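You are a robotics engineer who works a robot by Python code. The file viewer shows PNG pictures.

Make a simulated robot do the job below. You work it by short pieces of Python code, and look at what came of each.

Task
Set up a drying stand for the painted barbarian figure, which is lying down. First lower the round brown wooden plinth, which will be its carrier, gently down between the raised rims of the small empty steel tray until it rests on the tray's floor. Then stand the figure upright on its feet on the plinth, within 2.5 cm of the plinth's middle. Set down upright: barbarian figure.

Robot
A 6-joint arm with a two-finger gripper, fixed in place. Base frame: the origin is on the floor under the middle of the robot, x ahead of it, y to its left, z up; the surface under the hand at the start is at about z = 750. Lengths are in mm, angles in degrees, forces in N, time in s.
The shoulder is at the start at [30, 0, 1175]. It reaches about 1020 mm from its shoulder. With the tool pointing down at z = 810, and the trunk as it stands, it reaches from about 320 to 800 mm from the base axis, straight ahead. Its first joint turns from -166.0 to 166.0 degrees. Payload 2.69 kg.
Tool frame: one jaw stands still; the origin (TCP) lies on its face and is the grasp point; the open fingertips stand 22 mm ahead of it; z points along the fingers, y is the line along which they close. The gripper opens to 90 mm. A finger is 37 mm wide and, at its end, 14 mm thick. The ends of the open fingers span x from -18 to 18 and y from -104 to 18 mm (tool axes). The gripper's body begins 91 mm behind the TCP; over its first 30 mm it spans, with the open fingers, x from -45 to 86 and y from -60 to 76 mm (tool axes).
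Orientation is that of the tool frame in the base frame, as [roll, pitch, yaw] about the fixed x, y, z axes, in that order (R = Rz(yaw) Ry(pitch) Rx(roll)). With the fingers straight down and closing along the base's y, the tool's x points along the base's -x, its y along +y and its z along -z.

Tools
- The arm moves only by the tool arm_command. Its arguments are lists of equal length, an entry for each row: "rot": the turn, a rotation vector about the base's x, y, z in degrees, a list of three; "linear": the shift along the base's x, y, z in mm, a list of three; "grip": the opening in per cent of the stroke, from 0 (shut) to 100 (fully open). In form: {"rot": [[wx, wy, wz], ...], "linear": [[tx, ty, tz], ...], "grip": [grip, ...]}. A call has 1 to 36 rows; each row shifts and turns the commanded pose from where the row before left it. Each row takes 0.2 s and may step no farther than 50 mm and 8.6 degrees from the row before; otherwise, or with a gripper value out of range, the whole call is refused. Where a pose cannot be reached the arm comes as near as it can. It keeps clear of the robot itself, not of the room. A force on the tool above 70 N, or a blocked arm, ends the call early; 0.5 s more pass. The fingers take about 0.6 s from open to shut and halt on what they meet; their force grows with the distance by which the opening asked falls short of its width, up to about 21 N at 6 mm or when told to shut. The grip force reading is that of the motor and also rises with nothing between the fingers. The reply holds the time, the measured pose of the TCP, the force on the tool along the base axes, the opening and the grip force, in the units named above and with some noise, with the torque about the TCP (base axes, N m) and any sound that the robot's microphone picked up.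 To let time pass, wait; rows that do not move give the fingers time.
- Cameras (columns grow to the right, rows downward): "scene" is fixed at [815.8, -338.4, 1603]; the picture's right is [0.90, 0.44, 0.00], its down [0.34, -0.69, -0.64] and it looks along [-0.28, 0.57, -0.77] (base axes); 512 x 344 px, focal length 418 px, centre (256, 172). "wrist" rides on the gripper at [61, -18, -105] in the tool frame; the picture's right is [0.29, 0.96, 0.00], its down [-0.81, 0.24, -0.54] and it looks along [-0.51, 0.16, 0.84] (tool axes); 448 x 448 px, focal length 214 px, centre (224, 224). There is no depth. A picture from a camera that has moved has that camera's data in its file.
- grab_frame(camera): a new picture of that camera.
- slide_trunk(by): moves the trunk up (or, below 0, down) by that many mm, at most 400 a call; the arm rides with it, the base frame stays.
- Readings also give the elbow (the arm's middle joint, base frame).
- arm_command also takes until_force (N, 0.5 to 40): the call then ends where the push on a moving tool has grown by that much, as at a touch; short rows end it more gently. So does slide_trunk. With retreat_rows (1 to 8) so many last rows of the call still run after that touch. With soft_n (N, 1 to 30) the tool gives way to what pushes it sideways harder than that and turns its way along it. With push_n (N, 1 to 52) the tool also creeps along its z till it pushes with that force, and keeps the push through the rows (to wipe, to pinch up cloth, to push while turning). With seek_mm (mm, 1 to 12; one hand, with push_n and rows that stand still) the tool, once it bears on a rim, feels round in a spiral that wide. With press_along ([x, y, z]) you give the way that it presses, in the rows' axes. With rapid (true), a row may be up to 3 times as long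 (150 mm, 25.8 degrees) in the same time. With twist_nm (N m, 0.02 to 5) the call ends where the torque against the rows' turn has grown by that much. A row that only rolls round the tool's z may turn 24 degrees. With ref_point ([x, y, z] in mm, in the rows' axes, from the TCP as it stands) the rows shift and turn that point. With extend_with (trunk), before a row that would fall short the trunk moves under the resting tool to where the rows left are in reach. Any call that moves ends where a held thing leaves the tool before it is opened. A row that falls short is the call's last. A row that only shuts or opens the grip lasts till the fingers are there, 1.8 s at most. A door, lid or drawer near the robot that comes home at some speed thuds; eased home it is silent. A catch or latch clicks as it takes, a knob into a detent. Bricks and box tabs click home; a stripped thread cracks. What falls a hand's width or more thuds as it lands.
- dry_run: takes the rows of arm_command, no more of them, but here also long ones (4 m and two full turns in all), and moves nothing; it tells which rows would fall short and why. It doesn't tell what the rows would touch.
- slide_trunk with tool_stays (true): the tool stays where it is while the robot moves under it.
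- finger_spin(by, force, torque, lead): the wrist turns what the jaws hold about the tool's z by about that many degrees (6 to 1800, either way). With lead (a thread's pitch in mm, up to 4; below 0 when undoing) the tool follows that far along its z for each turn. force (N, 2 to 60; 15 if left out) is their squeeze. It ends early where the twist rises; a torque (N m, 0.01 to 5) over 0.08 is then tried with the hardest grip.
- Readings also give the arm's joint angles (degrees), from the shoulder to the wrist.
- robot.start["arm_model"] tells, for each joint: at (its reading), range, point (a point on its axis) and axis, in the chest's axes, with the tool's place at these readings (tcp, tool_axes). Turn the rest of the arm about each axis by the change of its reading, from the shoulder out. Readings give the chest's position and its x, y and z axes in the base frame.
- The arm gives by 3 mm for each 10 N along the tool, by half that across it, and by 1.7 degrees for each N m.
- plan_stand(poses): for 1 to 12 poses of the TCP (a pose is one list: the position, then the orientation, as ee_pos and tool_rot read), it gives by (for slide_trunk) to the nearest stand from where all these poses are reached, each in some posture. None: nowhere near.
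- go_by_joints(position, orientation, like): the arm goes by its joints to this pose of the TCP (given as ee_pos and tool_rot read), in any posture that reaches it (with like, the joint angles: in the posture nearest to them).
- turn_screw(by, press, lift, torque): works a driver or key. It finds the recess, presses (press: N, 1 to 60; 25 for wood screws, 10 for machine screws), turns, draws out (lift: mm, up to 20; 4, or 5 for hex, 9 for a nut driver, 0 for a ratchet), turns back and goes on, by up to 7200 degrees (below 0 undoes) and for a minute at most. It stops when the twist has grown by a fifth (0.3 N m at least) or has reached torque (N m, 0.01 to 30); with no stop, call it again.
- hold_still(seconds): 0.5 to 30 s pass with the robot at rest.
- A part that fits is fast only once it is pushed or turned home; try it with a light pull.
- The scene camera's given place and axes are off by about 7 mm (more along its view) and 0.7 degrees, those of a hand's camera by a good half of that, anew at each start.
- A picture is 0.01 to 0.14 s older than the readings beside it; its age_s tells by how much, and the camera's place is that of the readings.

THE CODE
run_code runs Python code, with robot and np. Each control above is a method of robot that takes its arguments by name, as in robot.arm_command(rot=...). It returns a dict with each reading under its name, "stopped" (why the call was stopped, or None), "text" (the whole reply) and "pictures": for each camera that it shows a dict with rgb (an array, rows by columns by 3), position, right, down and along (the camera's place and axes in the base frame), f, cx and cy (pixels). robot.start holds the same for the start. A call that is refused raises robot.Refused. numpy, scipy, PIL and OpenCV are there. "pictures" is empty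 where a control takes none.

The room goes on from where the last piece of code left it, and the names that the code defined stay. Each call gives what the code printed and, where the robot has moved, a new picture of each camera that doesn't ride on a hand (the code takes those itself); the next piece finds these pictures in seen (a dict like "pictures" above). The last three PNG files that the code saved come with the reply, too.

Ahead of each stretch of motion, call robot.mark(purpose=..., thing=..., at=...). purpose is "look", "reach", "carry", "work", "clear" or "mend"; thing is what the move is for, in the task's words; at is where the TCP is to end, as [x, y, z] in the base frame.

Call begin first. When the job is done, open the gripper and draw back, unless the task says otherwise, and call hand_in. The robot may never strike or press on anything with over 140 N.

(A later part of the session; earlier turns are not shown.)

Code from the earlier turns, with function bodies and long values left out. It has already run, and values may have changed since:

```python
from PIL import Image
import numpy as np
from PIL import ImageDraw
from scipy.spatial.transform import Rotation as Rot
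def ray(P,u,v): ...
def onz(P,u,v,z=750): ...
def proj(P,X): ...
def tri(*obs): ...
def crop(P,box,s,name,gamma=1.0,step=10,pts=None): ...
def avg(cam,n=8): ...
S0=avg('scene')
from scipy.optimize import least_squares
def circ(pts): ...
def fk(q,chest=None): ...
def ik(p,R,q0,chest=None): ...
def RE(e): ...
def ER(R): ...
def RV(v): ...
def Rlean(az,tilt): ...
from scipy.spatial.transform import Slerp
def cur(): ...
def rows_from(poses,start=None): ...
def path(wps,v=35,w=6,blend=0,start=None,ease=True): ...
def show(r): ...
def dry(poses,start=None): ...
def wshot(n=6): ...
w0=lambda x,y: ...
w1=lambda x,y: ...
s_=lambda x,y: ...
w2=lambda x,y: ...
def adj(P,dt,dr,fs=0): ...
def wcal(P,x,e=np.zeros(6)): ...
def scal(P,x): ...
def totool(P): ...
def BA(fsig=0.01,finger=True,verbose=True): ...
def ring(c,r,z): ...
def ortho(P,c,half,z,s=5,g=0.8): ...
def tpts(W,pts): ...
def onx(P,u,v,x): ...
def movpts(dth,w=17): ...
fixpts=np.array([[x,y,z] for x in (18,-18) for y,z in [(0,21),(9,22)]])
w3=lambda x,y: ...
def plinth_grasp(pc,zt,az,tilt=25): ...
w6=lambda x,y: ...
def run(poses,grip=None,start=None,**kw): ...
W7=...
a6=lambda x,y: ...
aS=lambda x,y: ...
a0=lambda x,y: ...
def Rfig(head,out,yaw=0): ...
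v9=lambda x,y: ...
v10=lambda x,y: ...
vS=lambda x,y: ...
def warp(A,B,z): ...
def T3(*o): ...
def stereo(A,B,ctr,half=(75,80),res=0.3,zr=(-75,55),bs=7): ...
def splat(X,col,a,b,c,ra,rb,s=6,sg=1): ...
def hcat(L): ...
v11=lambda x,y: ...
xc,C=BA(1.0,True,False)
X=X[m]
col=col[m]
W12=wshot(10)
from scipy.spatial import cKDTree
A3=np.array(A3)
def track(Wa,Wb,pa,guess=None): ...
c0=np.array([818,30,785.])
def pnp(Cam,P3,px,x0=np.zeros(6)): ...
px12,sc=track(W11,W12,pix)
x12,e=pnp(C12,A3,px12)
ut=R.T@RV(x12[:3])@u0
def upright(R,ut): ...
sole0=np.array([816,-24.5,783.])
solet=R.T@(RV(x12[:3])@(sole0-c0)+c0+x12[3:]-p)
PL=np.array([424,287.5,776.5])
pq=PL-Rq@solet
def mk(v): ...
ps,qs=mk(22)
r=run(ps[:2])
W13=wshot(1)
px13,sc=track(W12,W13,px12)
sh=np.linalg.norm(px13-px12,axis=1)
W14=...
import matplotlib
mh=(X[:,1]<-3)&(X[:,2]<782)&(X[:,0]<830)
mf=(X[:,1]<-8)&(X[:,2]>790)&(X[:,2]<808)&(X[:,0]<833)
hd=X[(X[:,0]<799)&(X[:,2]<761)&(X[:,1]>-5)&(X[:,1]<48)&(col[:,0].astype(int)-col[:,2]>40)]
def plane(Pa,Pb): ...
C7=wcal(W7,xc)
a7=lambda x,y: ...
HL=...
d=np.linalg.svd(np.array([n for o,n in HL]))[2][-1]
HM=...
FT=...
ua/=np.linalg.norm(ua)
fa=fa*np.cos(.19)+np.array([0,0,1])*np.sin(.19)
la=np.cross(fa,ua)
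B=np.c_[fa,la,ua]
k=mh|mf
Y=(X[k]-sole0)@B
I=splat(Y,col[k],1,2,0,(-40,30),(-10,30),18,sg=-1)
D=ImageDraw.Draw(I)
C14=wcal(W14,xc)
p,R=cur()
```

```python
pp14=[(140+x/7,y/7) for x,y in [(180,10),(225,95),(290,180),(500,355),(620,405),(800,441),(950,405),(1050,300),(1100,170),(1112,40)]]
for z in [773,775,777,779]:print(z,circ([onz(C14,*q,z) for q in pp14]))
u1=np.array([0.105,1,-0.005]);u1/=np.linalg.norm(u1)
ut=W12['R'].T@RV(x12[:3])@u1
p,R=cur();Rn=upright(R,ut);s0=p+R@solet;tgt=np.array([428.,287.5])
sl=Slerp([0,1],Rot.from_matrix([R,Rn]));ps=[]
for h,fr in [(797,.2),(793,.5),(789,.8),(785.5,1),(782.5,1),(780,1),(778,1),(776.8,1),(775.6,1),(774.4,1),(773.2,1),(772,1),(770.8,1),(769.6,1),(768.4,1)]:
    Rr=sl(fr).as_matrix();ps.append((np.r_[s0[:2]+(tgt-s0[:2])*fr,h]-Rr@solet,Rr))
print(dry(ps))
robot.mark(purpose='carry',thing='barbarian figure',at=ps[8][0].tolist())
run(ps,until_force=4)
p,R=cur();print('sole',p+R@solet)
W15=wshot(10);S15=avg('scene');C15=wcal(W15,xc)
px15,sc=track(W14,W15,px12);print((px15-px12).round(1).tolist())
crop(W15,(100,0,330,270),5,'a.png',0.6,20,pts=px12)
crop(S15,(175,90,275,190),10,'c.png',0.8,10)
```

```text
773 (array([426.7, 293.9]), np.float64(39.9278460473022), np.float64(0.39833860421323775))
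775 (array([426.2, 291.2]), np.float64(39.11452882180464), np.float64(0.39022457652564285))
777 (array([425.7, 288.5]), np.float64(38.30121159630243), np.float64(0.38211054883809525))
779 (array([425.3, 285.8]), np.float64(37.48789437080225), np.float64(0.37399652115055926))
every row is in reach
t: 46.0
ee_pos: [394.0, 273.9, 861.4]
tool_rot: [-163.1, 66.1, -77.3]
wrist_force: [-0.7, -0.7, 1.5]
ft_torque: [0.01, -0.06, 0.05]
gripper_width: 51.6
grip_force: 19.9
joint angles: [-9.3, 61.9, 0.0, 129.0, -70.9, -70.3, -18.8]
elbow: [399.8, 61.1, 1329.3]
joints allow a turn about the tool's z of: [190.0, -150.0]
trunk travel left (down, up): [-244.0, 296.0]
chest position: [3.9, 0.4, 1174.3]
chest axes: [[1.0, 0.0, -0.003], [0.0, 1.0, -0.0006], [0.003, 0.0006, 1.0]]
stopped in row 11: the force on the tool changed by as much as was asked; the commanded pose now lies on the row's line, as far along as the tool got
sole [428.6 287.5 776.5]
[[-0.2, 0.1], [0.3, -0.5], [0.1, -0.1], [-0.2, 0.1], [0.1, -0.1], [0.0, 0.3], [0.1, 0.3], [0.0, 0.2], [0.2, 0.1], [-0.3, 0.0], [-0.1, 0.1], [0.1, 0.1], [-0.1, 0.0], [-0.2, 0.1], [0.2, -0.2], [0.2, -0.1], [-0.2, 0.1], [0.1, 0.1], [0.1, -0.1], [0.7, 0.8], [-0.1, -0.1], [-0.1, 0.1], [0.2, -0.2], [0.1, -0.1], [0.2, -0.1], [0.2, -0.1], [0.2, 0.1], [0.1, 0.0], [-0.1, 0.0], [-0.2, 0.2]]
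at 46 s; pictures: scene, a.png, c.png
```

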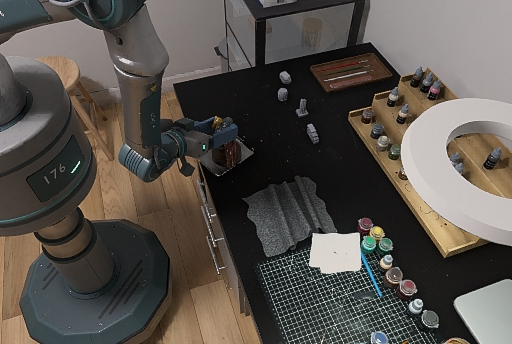

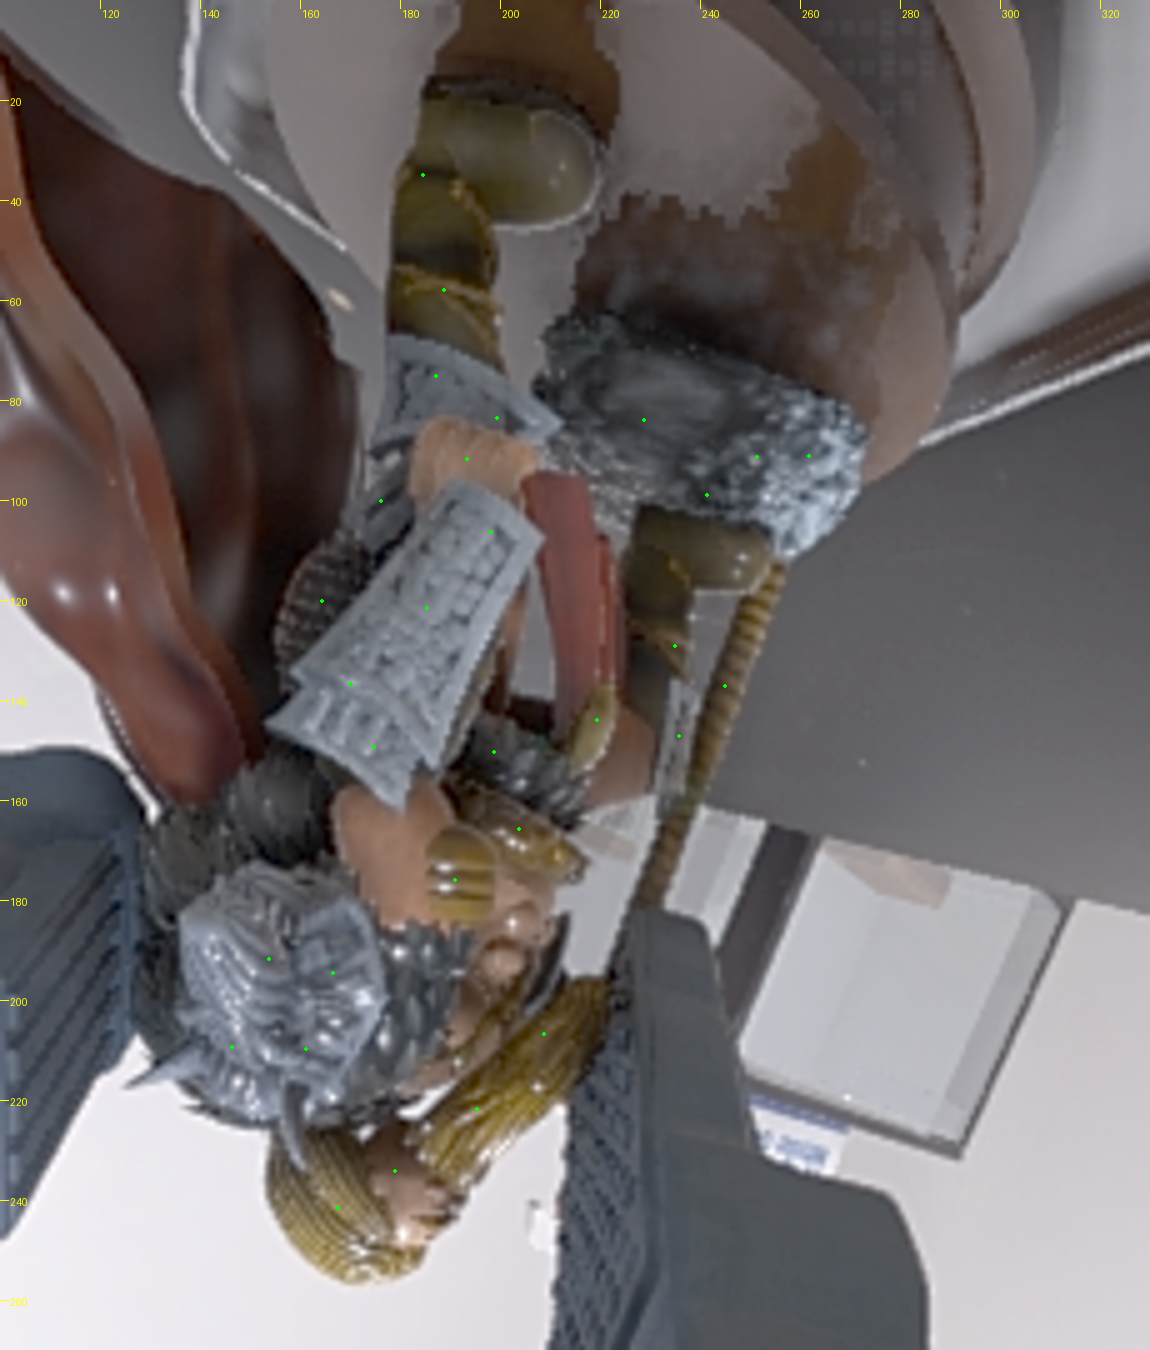

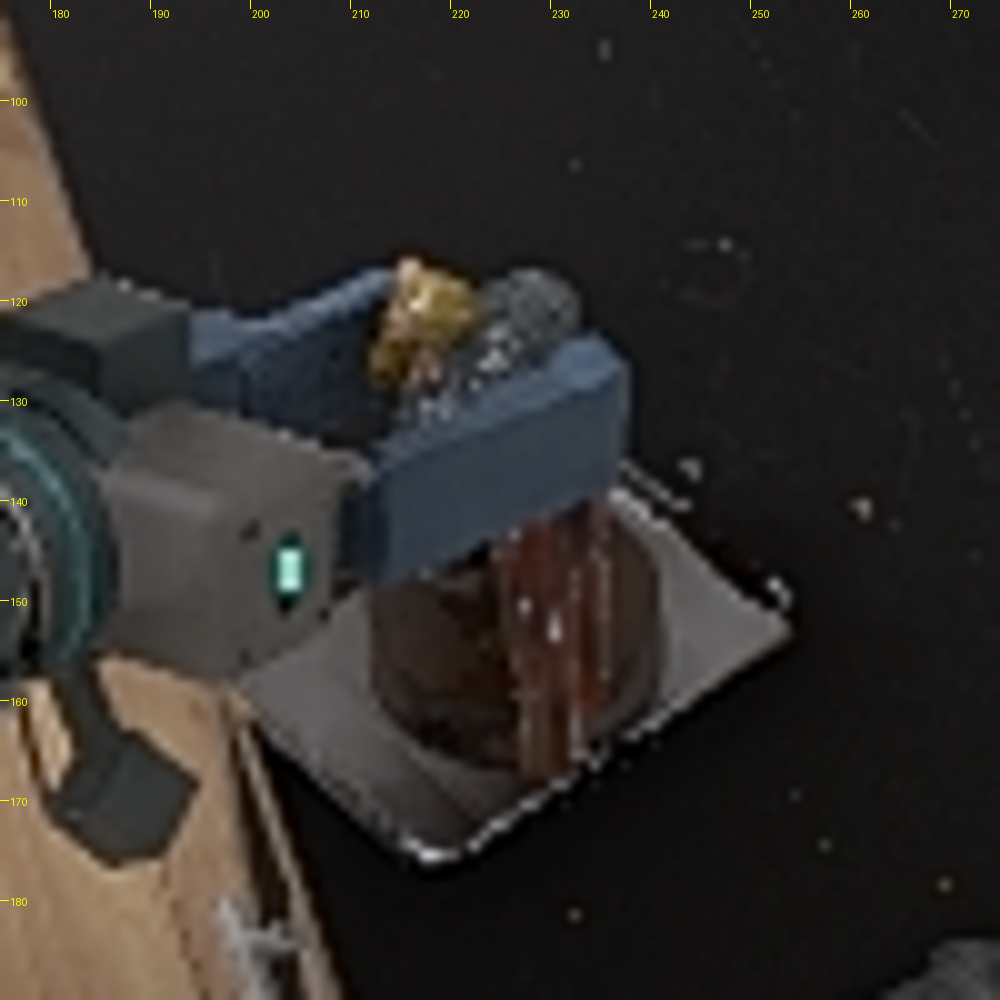

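```python
p,R=cur();yh=R[:,1]*[1,1,0];yh/=np.linalg.norm(yh)
robot.mark(purpose='clear',thing='barbarian figure',at=(p+yh*3).tolist())
run([(p,R),(p,R),(p+yh*.5,R),(p+yh*1.7,R),(p+yh*3,R),(p+yh*3,R),(p+yh*3,R)],grip=[52,56,60,64,68,68,68])
W16=wshot(10);C16=wcal(W16,xc)
px16,sc=track(W15,W16,px12)
A15=((A3-c0)@RV(x12[:3]).T+c0+x12[3:]-W12['tcp'])@W12['R']@W15['R'].T+W15['tcp']
cc=W15['tcp']+W15['R']@solet
def pnp2(Cam,px):
    f=lambda x:(proj(Cam,(A15-cc)@RV(x[:3]).T+cc+x[3:])-px).ravel()
    s=least_squares(f,np.zeros(6),loss='soft_l1',f_scale=.4);s=least_squares(f,s.x,loss='cauchy',f_scale=.5);return s.x,np.median(np.linalg.norm(s.fun.reshape(-1,2),axis=1))
print(pnp2(C16,px16))
crop(W16,(100,0,330,270),5,'a.png',0.6,20,pts=proj(C16,A15))
```

```text
t: 48.0
ee_pos: [391.8, 274.1, 860.7]
tool_rot: [-163.5, 65.9, -77.6]
wrist_force: [-0.1, -0.4, 1.1]
mean force: [0.09, -0.03, -0.32]
ft_torque: [0.0, 0.0, 0.01]
gripper_width: 60.5
grip_force: 0.2
joint angles: [-9.4, 61.9, 0.0, 129.4, -70.7, -70.3, -18.9]
elbow: [403.1, 60.7, 1333.7]
joints allow a turn about the tool's z of: [190.0, -150.0]
trunk travel left (down, up): [-244.0, 296.0]
chest position: [4.0, 0.4, 1174.3]
chest axes: [[1.0, 0.0, -0.0031], [0.0, 1.0, -0.0006], [0.0031, 0.0006, 1.0]]
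(array([-0.3, -0.7,  0.7, -0.1, -0.1, -2.7]), np.float64(0.3155208654391759))
at 48 s; pictures: scene, a.png
```

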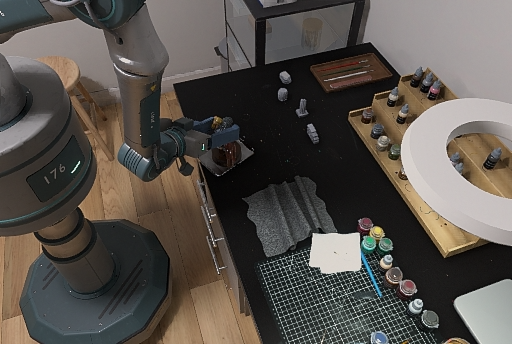

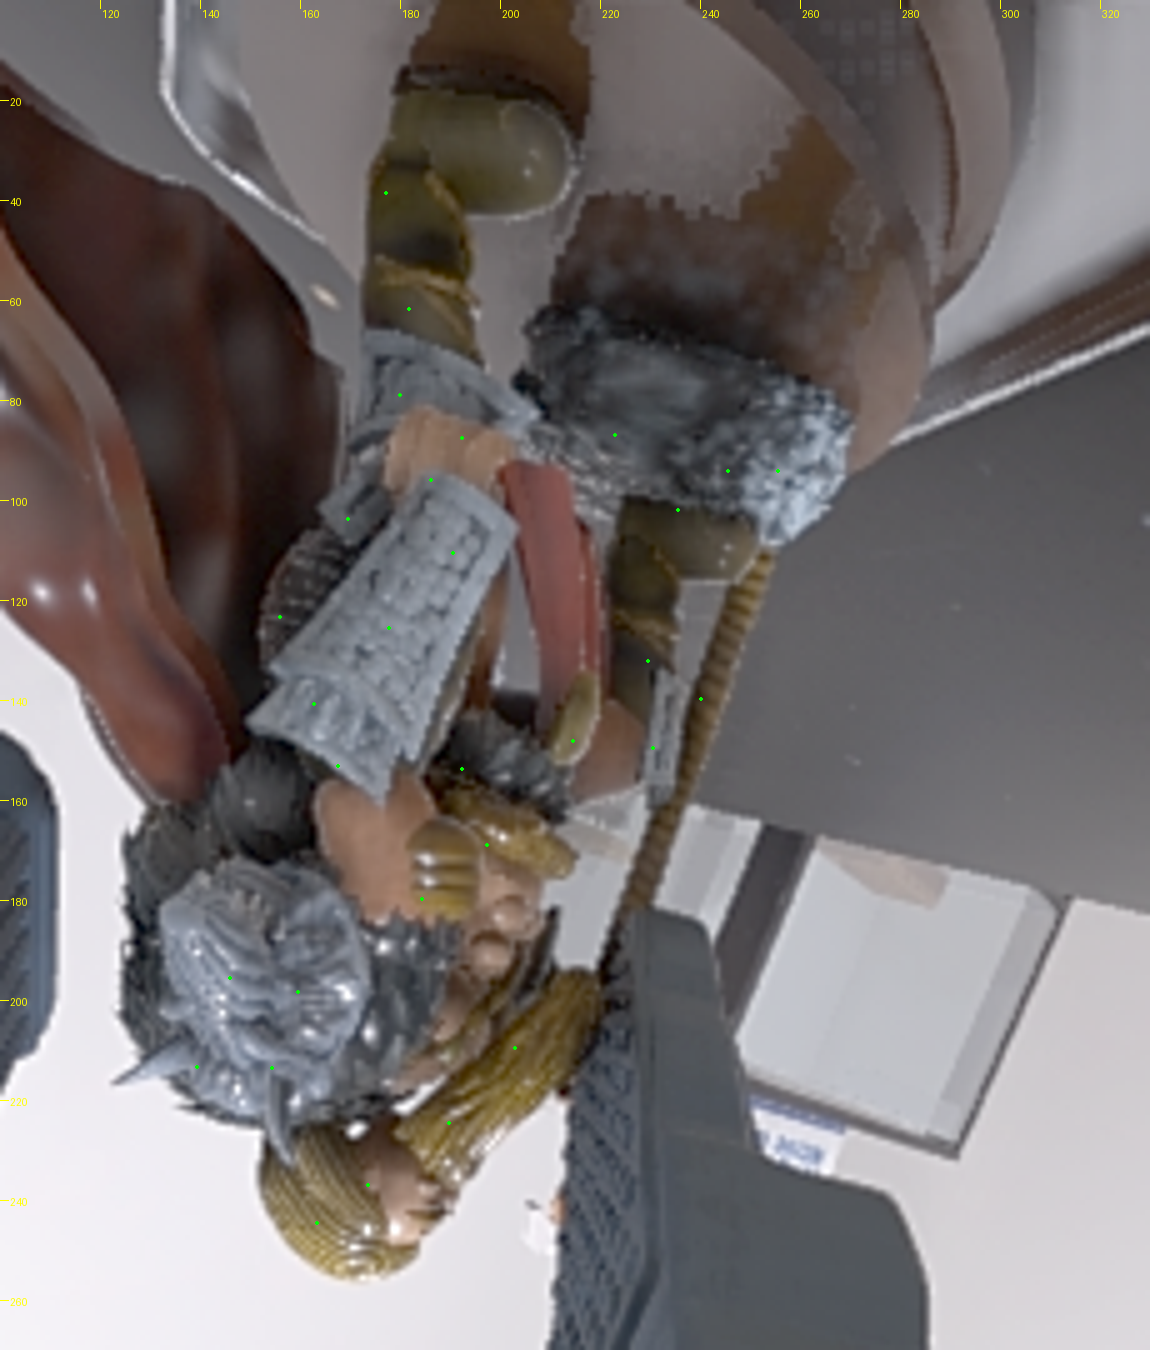

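```python
p,R=cur()
p1=p+yh*7-R[:,2]*12;p2_=p+yh*10-R[:,2]*115+[0,0,35]
ps=path([(p1,R),(p2_,R)],v=20,blend=0.4)
d=dry(ps);print(d)
if 'every' in d:
    robot.mark(purpose='clear',thing='barbarian figure',at=p2_.tolist())
    run(ps,grip=np.minimum(76+8*np.arange(len(ps)),100))
    W17=wshot(10);S17=avg('scene',12);C17=wcal(W17,xc)
    crop(W17,(100,0,330,220),5,'a.png',0.7,500);Image.open('a.png').rotate(180).save('a.png')
    crop(S17,(175,90,275,190),10,'b.png',0.8,10)
    hcat([Image.fromarray(S['rgb']).crop((160,20,512,344)).resize((880,810),Image.LANCZOS) for S in (S0,S17)]).save('c.png')
```

```text
every row is in reach
t: 50.8
ee_pos: [372.7, 172.6, 940.7]
tool_rot: [-163.9, 65.8, -78.0]
wrist_force: [-0.4, -0.2, -0.1]
ft_torque: [-0.01, 0.0, -0.02]
gripper_width: 89.9
grip_force: 0.0
joint angles: [8.4, 48.8, 0.0, 138.7, -89.5, -66.7, -15.4]
elbow: [359.3, -48.2, 1413.4]
joints allow a turn about the tool's z of: [180.0, -150.0]
trunk travel left (down, up): [-244.0, 296.0]
chest position: [2.8, -0.3, 1175.2]
chest axes: [[1.0, 0.0, -0.0029], [0.0, 1.0, 0.0001], [0.0029, -0.0001, 1.0]]
at 51 s; pictures: scene, a.png, b.png, c.png
```

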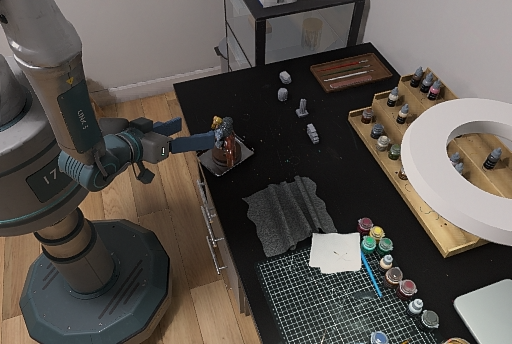

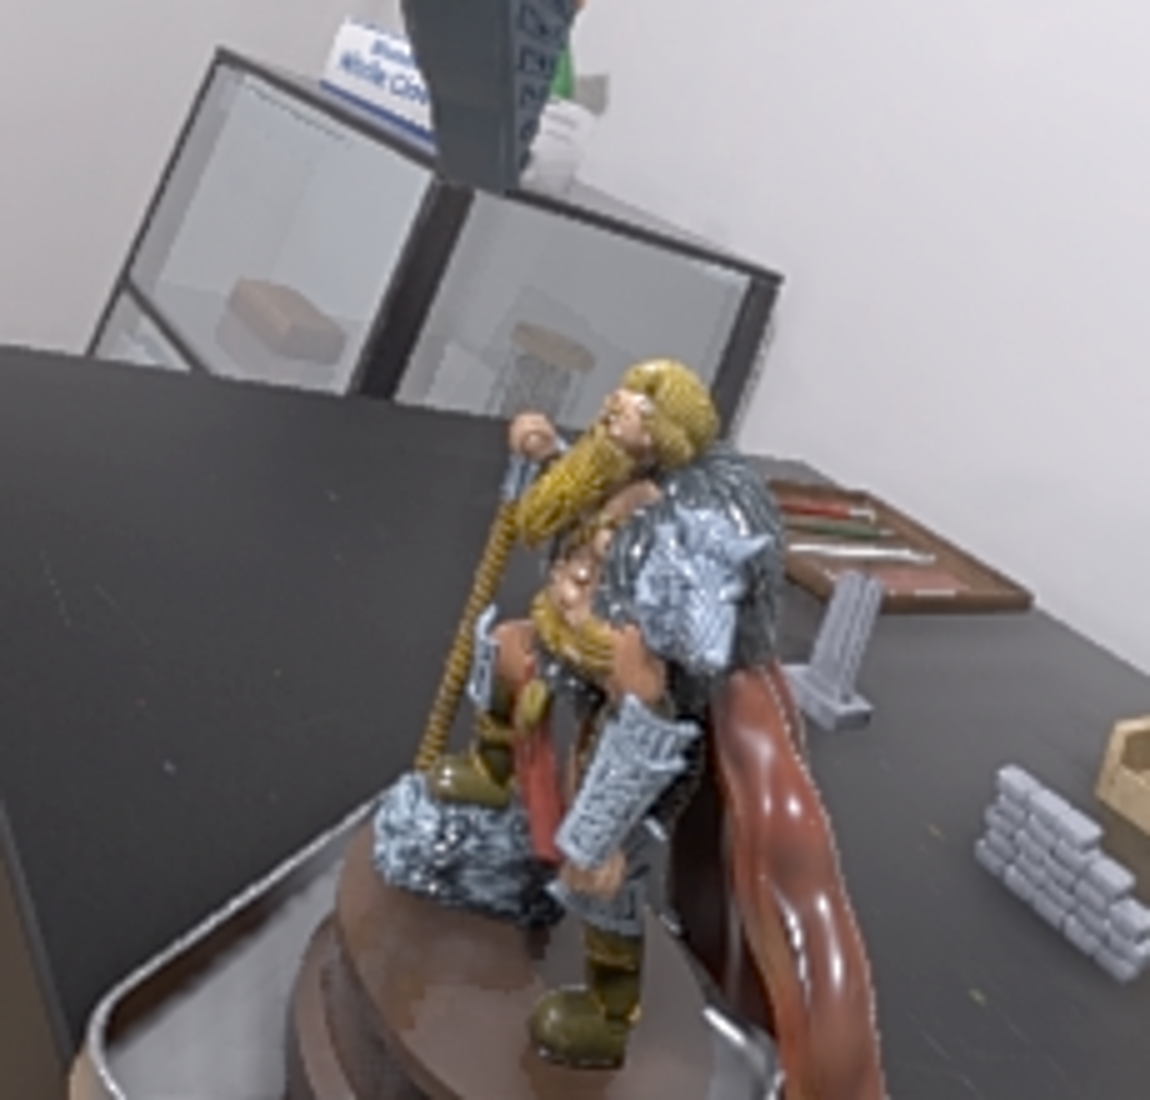

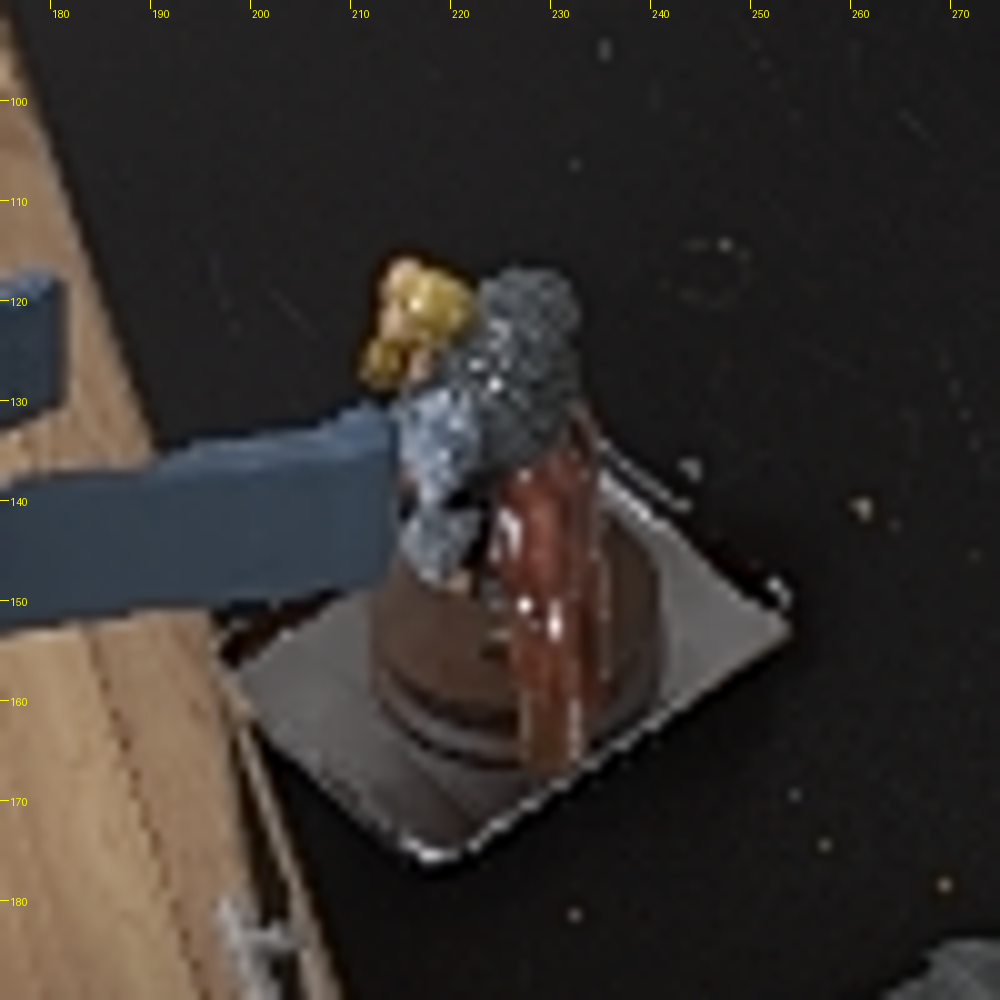

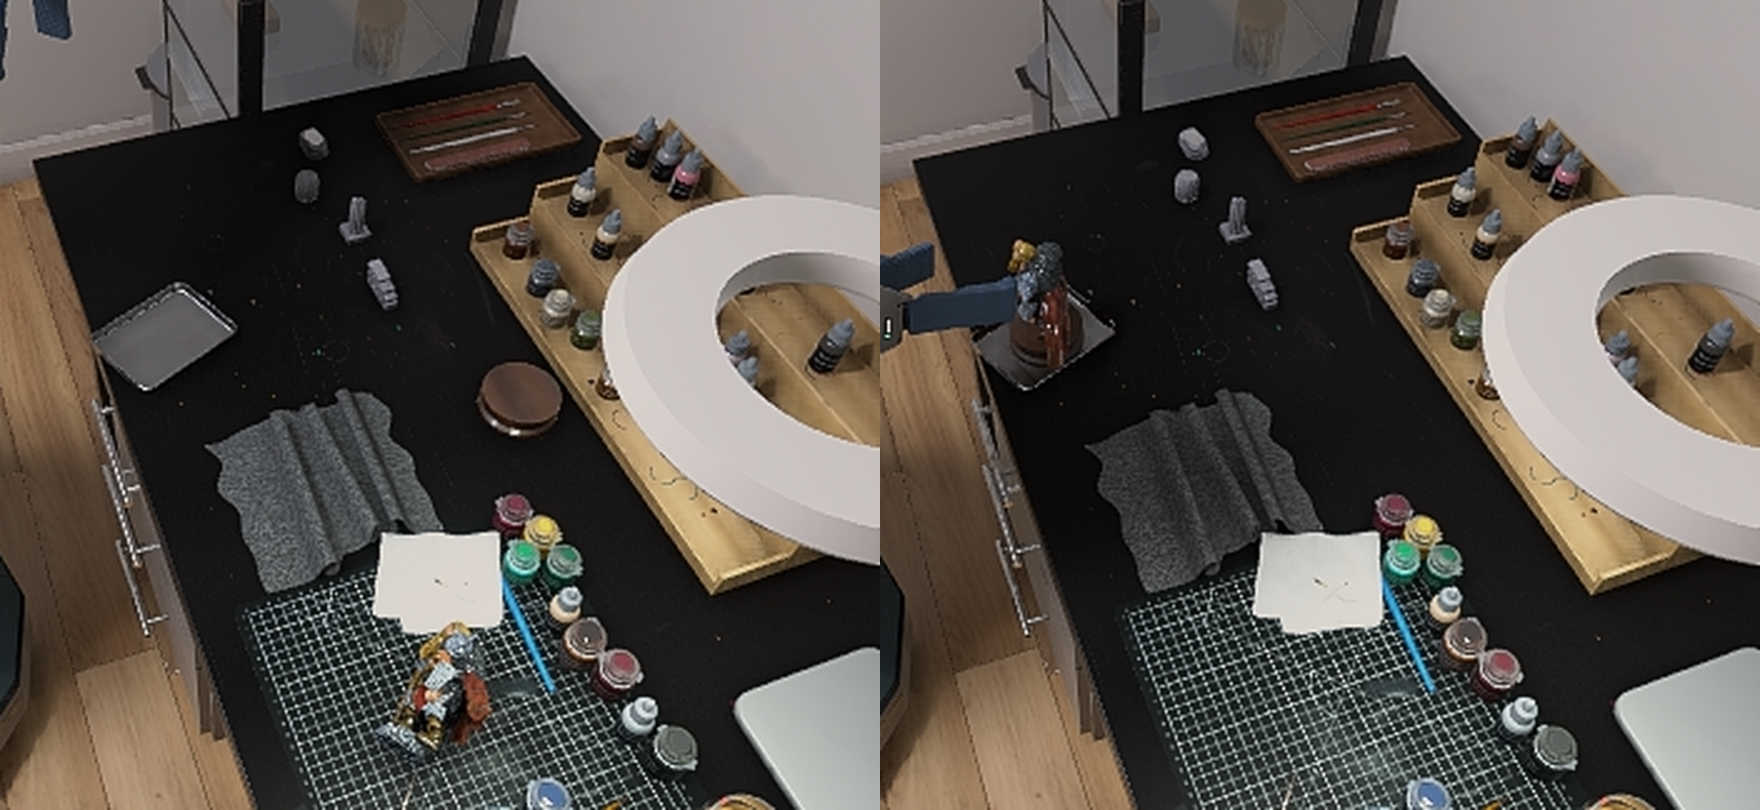

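```python
q17=lambda x,y:(330-x/5,220-y/5)
e17=[q17(*q) for q in [(368,820),(345,860),(336,915),(352,985),(390,1045),(445,1095),(655,915),(695,980),(712,1060)]]
cc17,r17,sd=circ([onz(C17,*q,775) for q in e17]);print(cc17,r17,sd)
boot=onz(C17,*q17(585,1045),775)[:2];ham=onz(C17,*q17(480,885),775)[:2]
print('boot',boot-cc17,'hammer',ham-cc17,'feet mid',np.linalg.norm((boot+ham)/2-cc17))
hd_,e=tri((C17,*q17(668,410)),(C['S'],218,121));print('head',hd_,e,np.linalg.norm(hd_[:2]-cc17))
Xn=((X[X[:,2]>756]-c0)@RV(x12[:3]).T+c0+x12[3:]-W12['tcp'])@W12['R']@W15['R'].T+W15['tcp']
Xn=Xn[Xn[:,2]>776];print('outline middle',np.linalg.norm((Xn[:,:2].min(0)+Xn[:,:2].max(0))/2-cc17))
p,R=cur();F=np.r_[movpts(0),fixpts]@R.T+p;print('hand clearance',cKDTree(Xn).query(F)[0].min())
```

```text
[428.  291.8] 39.74249139469197 0.6970101002174702
boot [ 13.1 -14.5] hammer [-10.9  11.8] feet mid 1.7337021262512957
head [416.  275.5 883. ] [0.5 0.5] 20.17474680591967
outline middle 20.342343857842216
hand clearance 93.97136734696885
at 51 s; pictures: none, as the robot has not moved
```

Request:
hand_in()

```text
Handed in.
```

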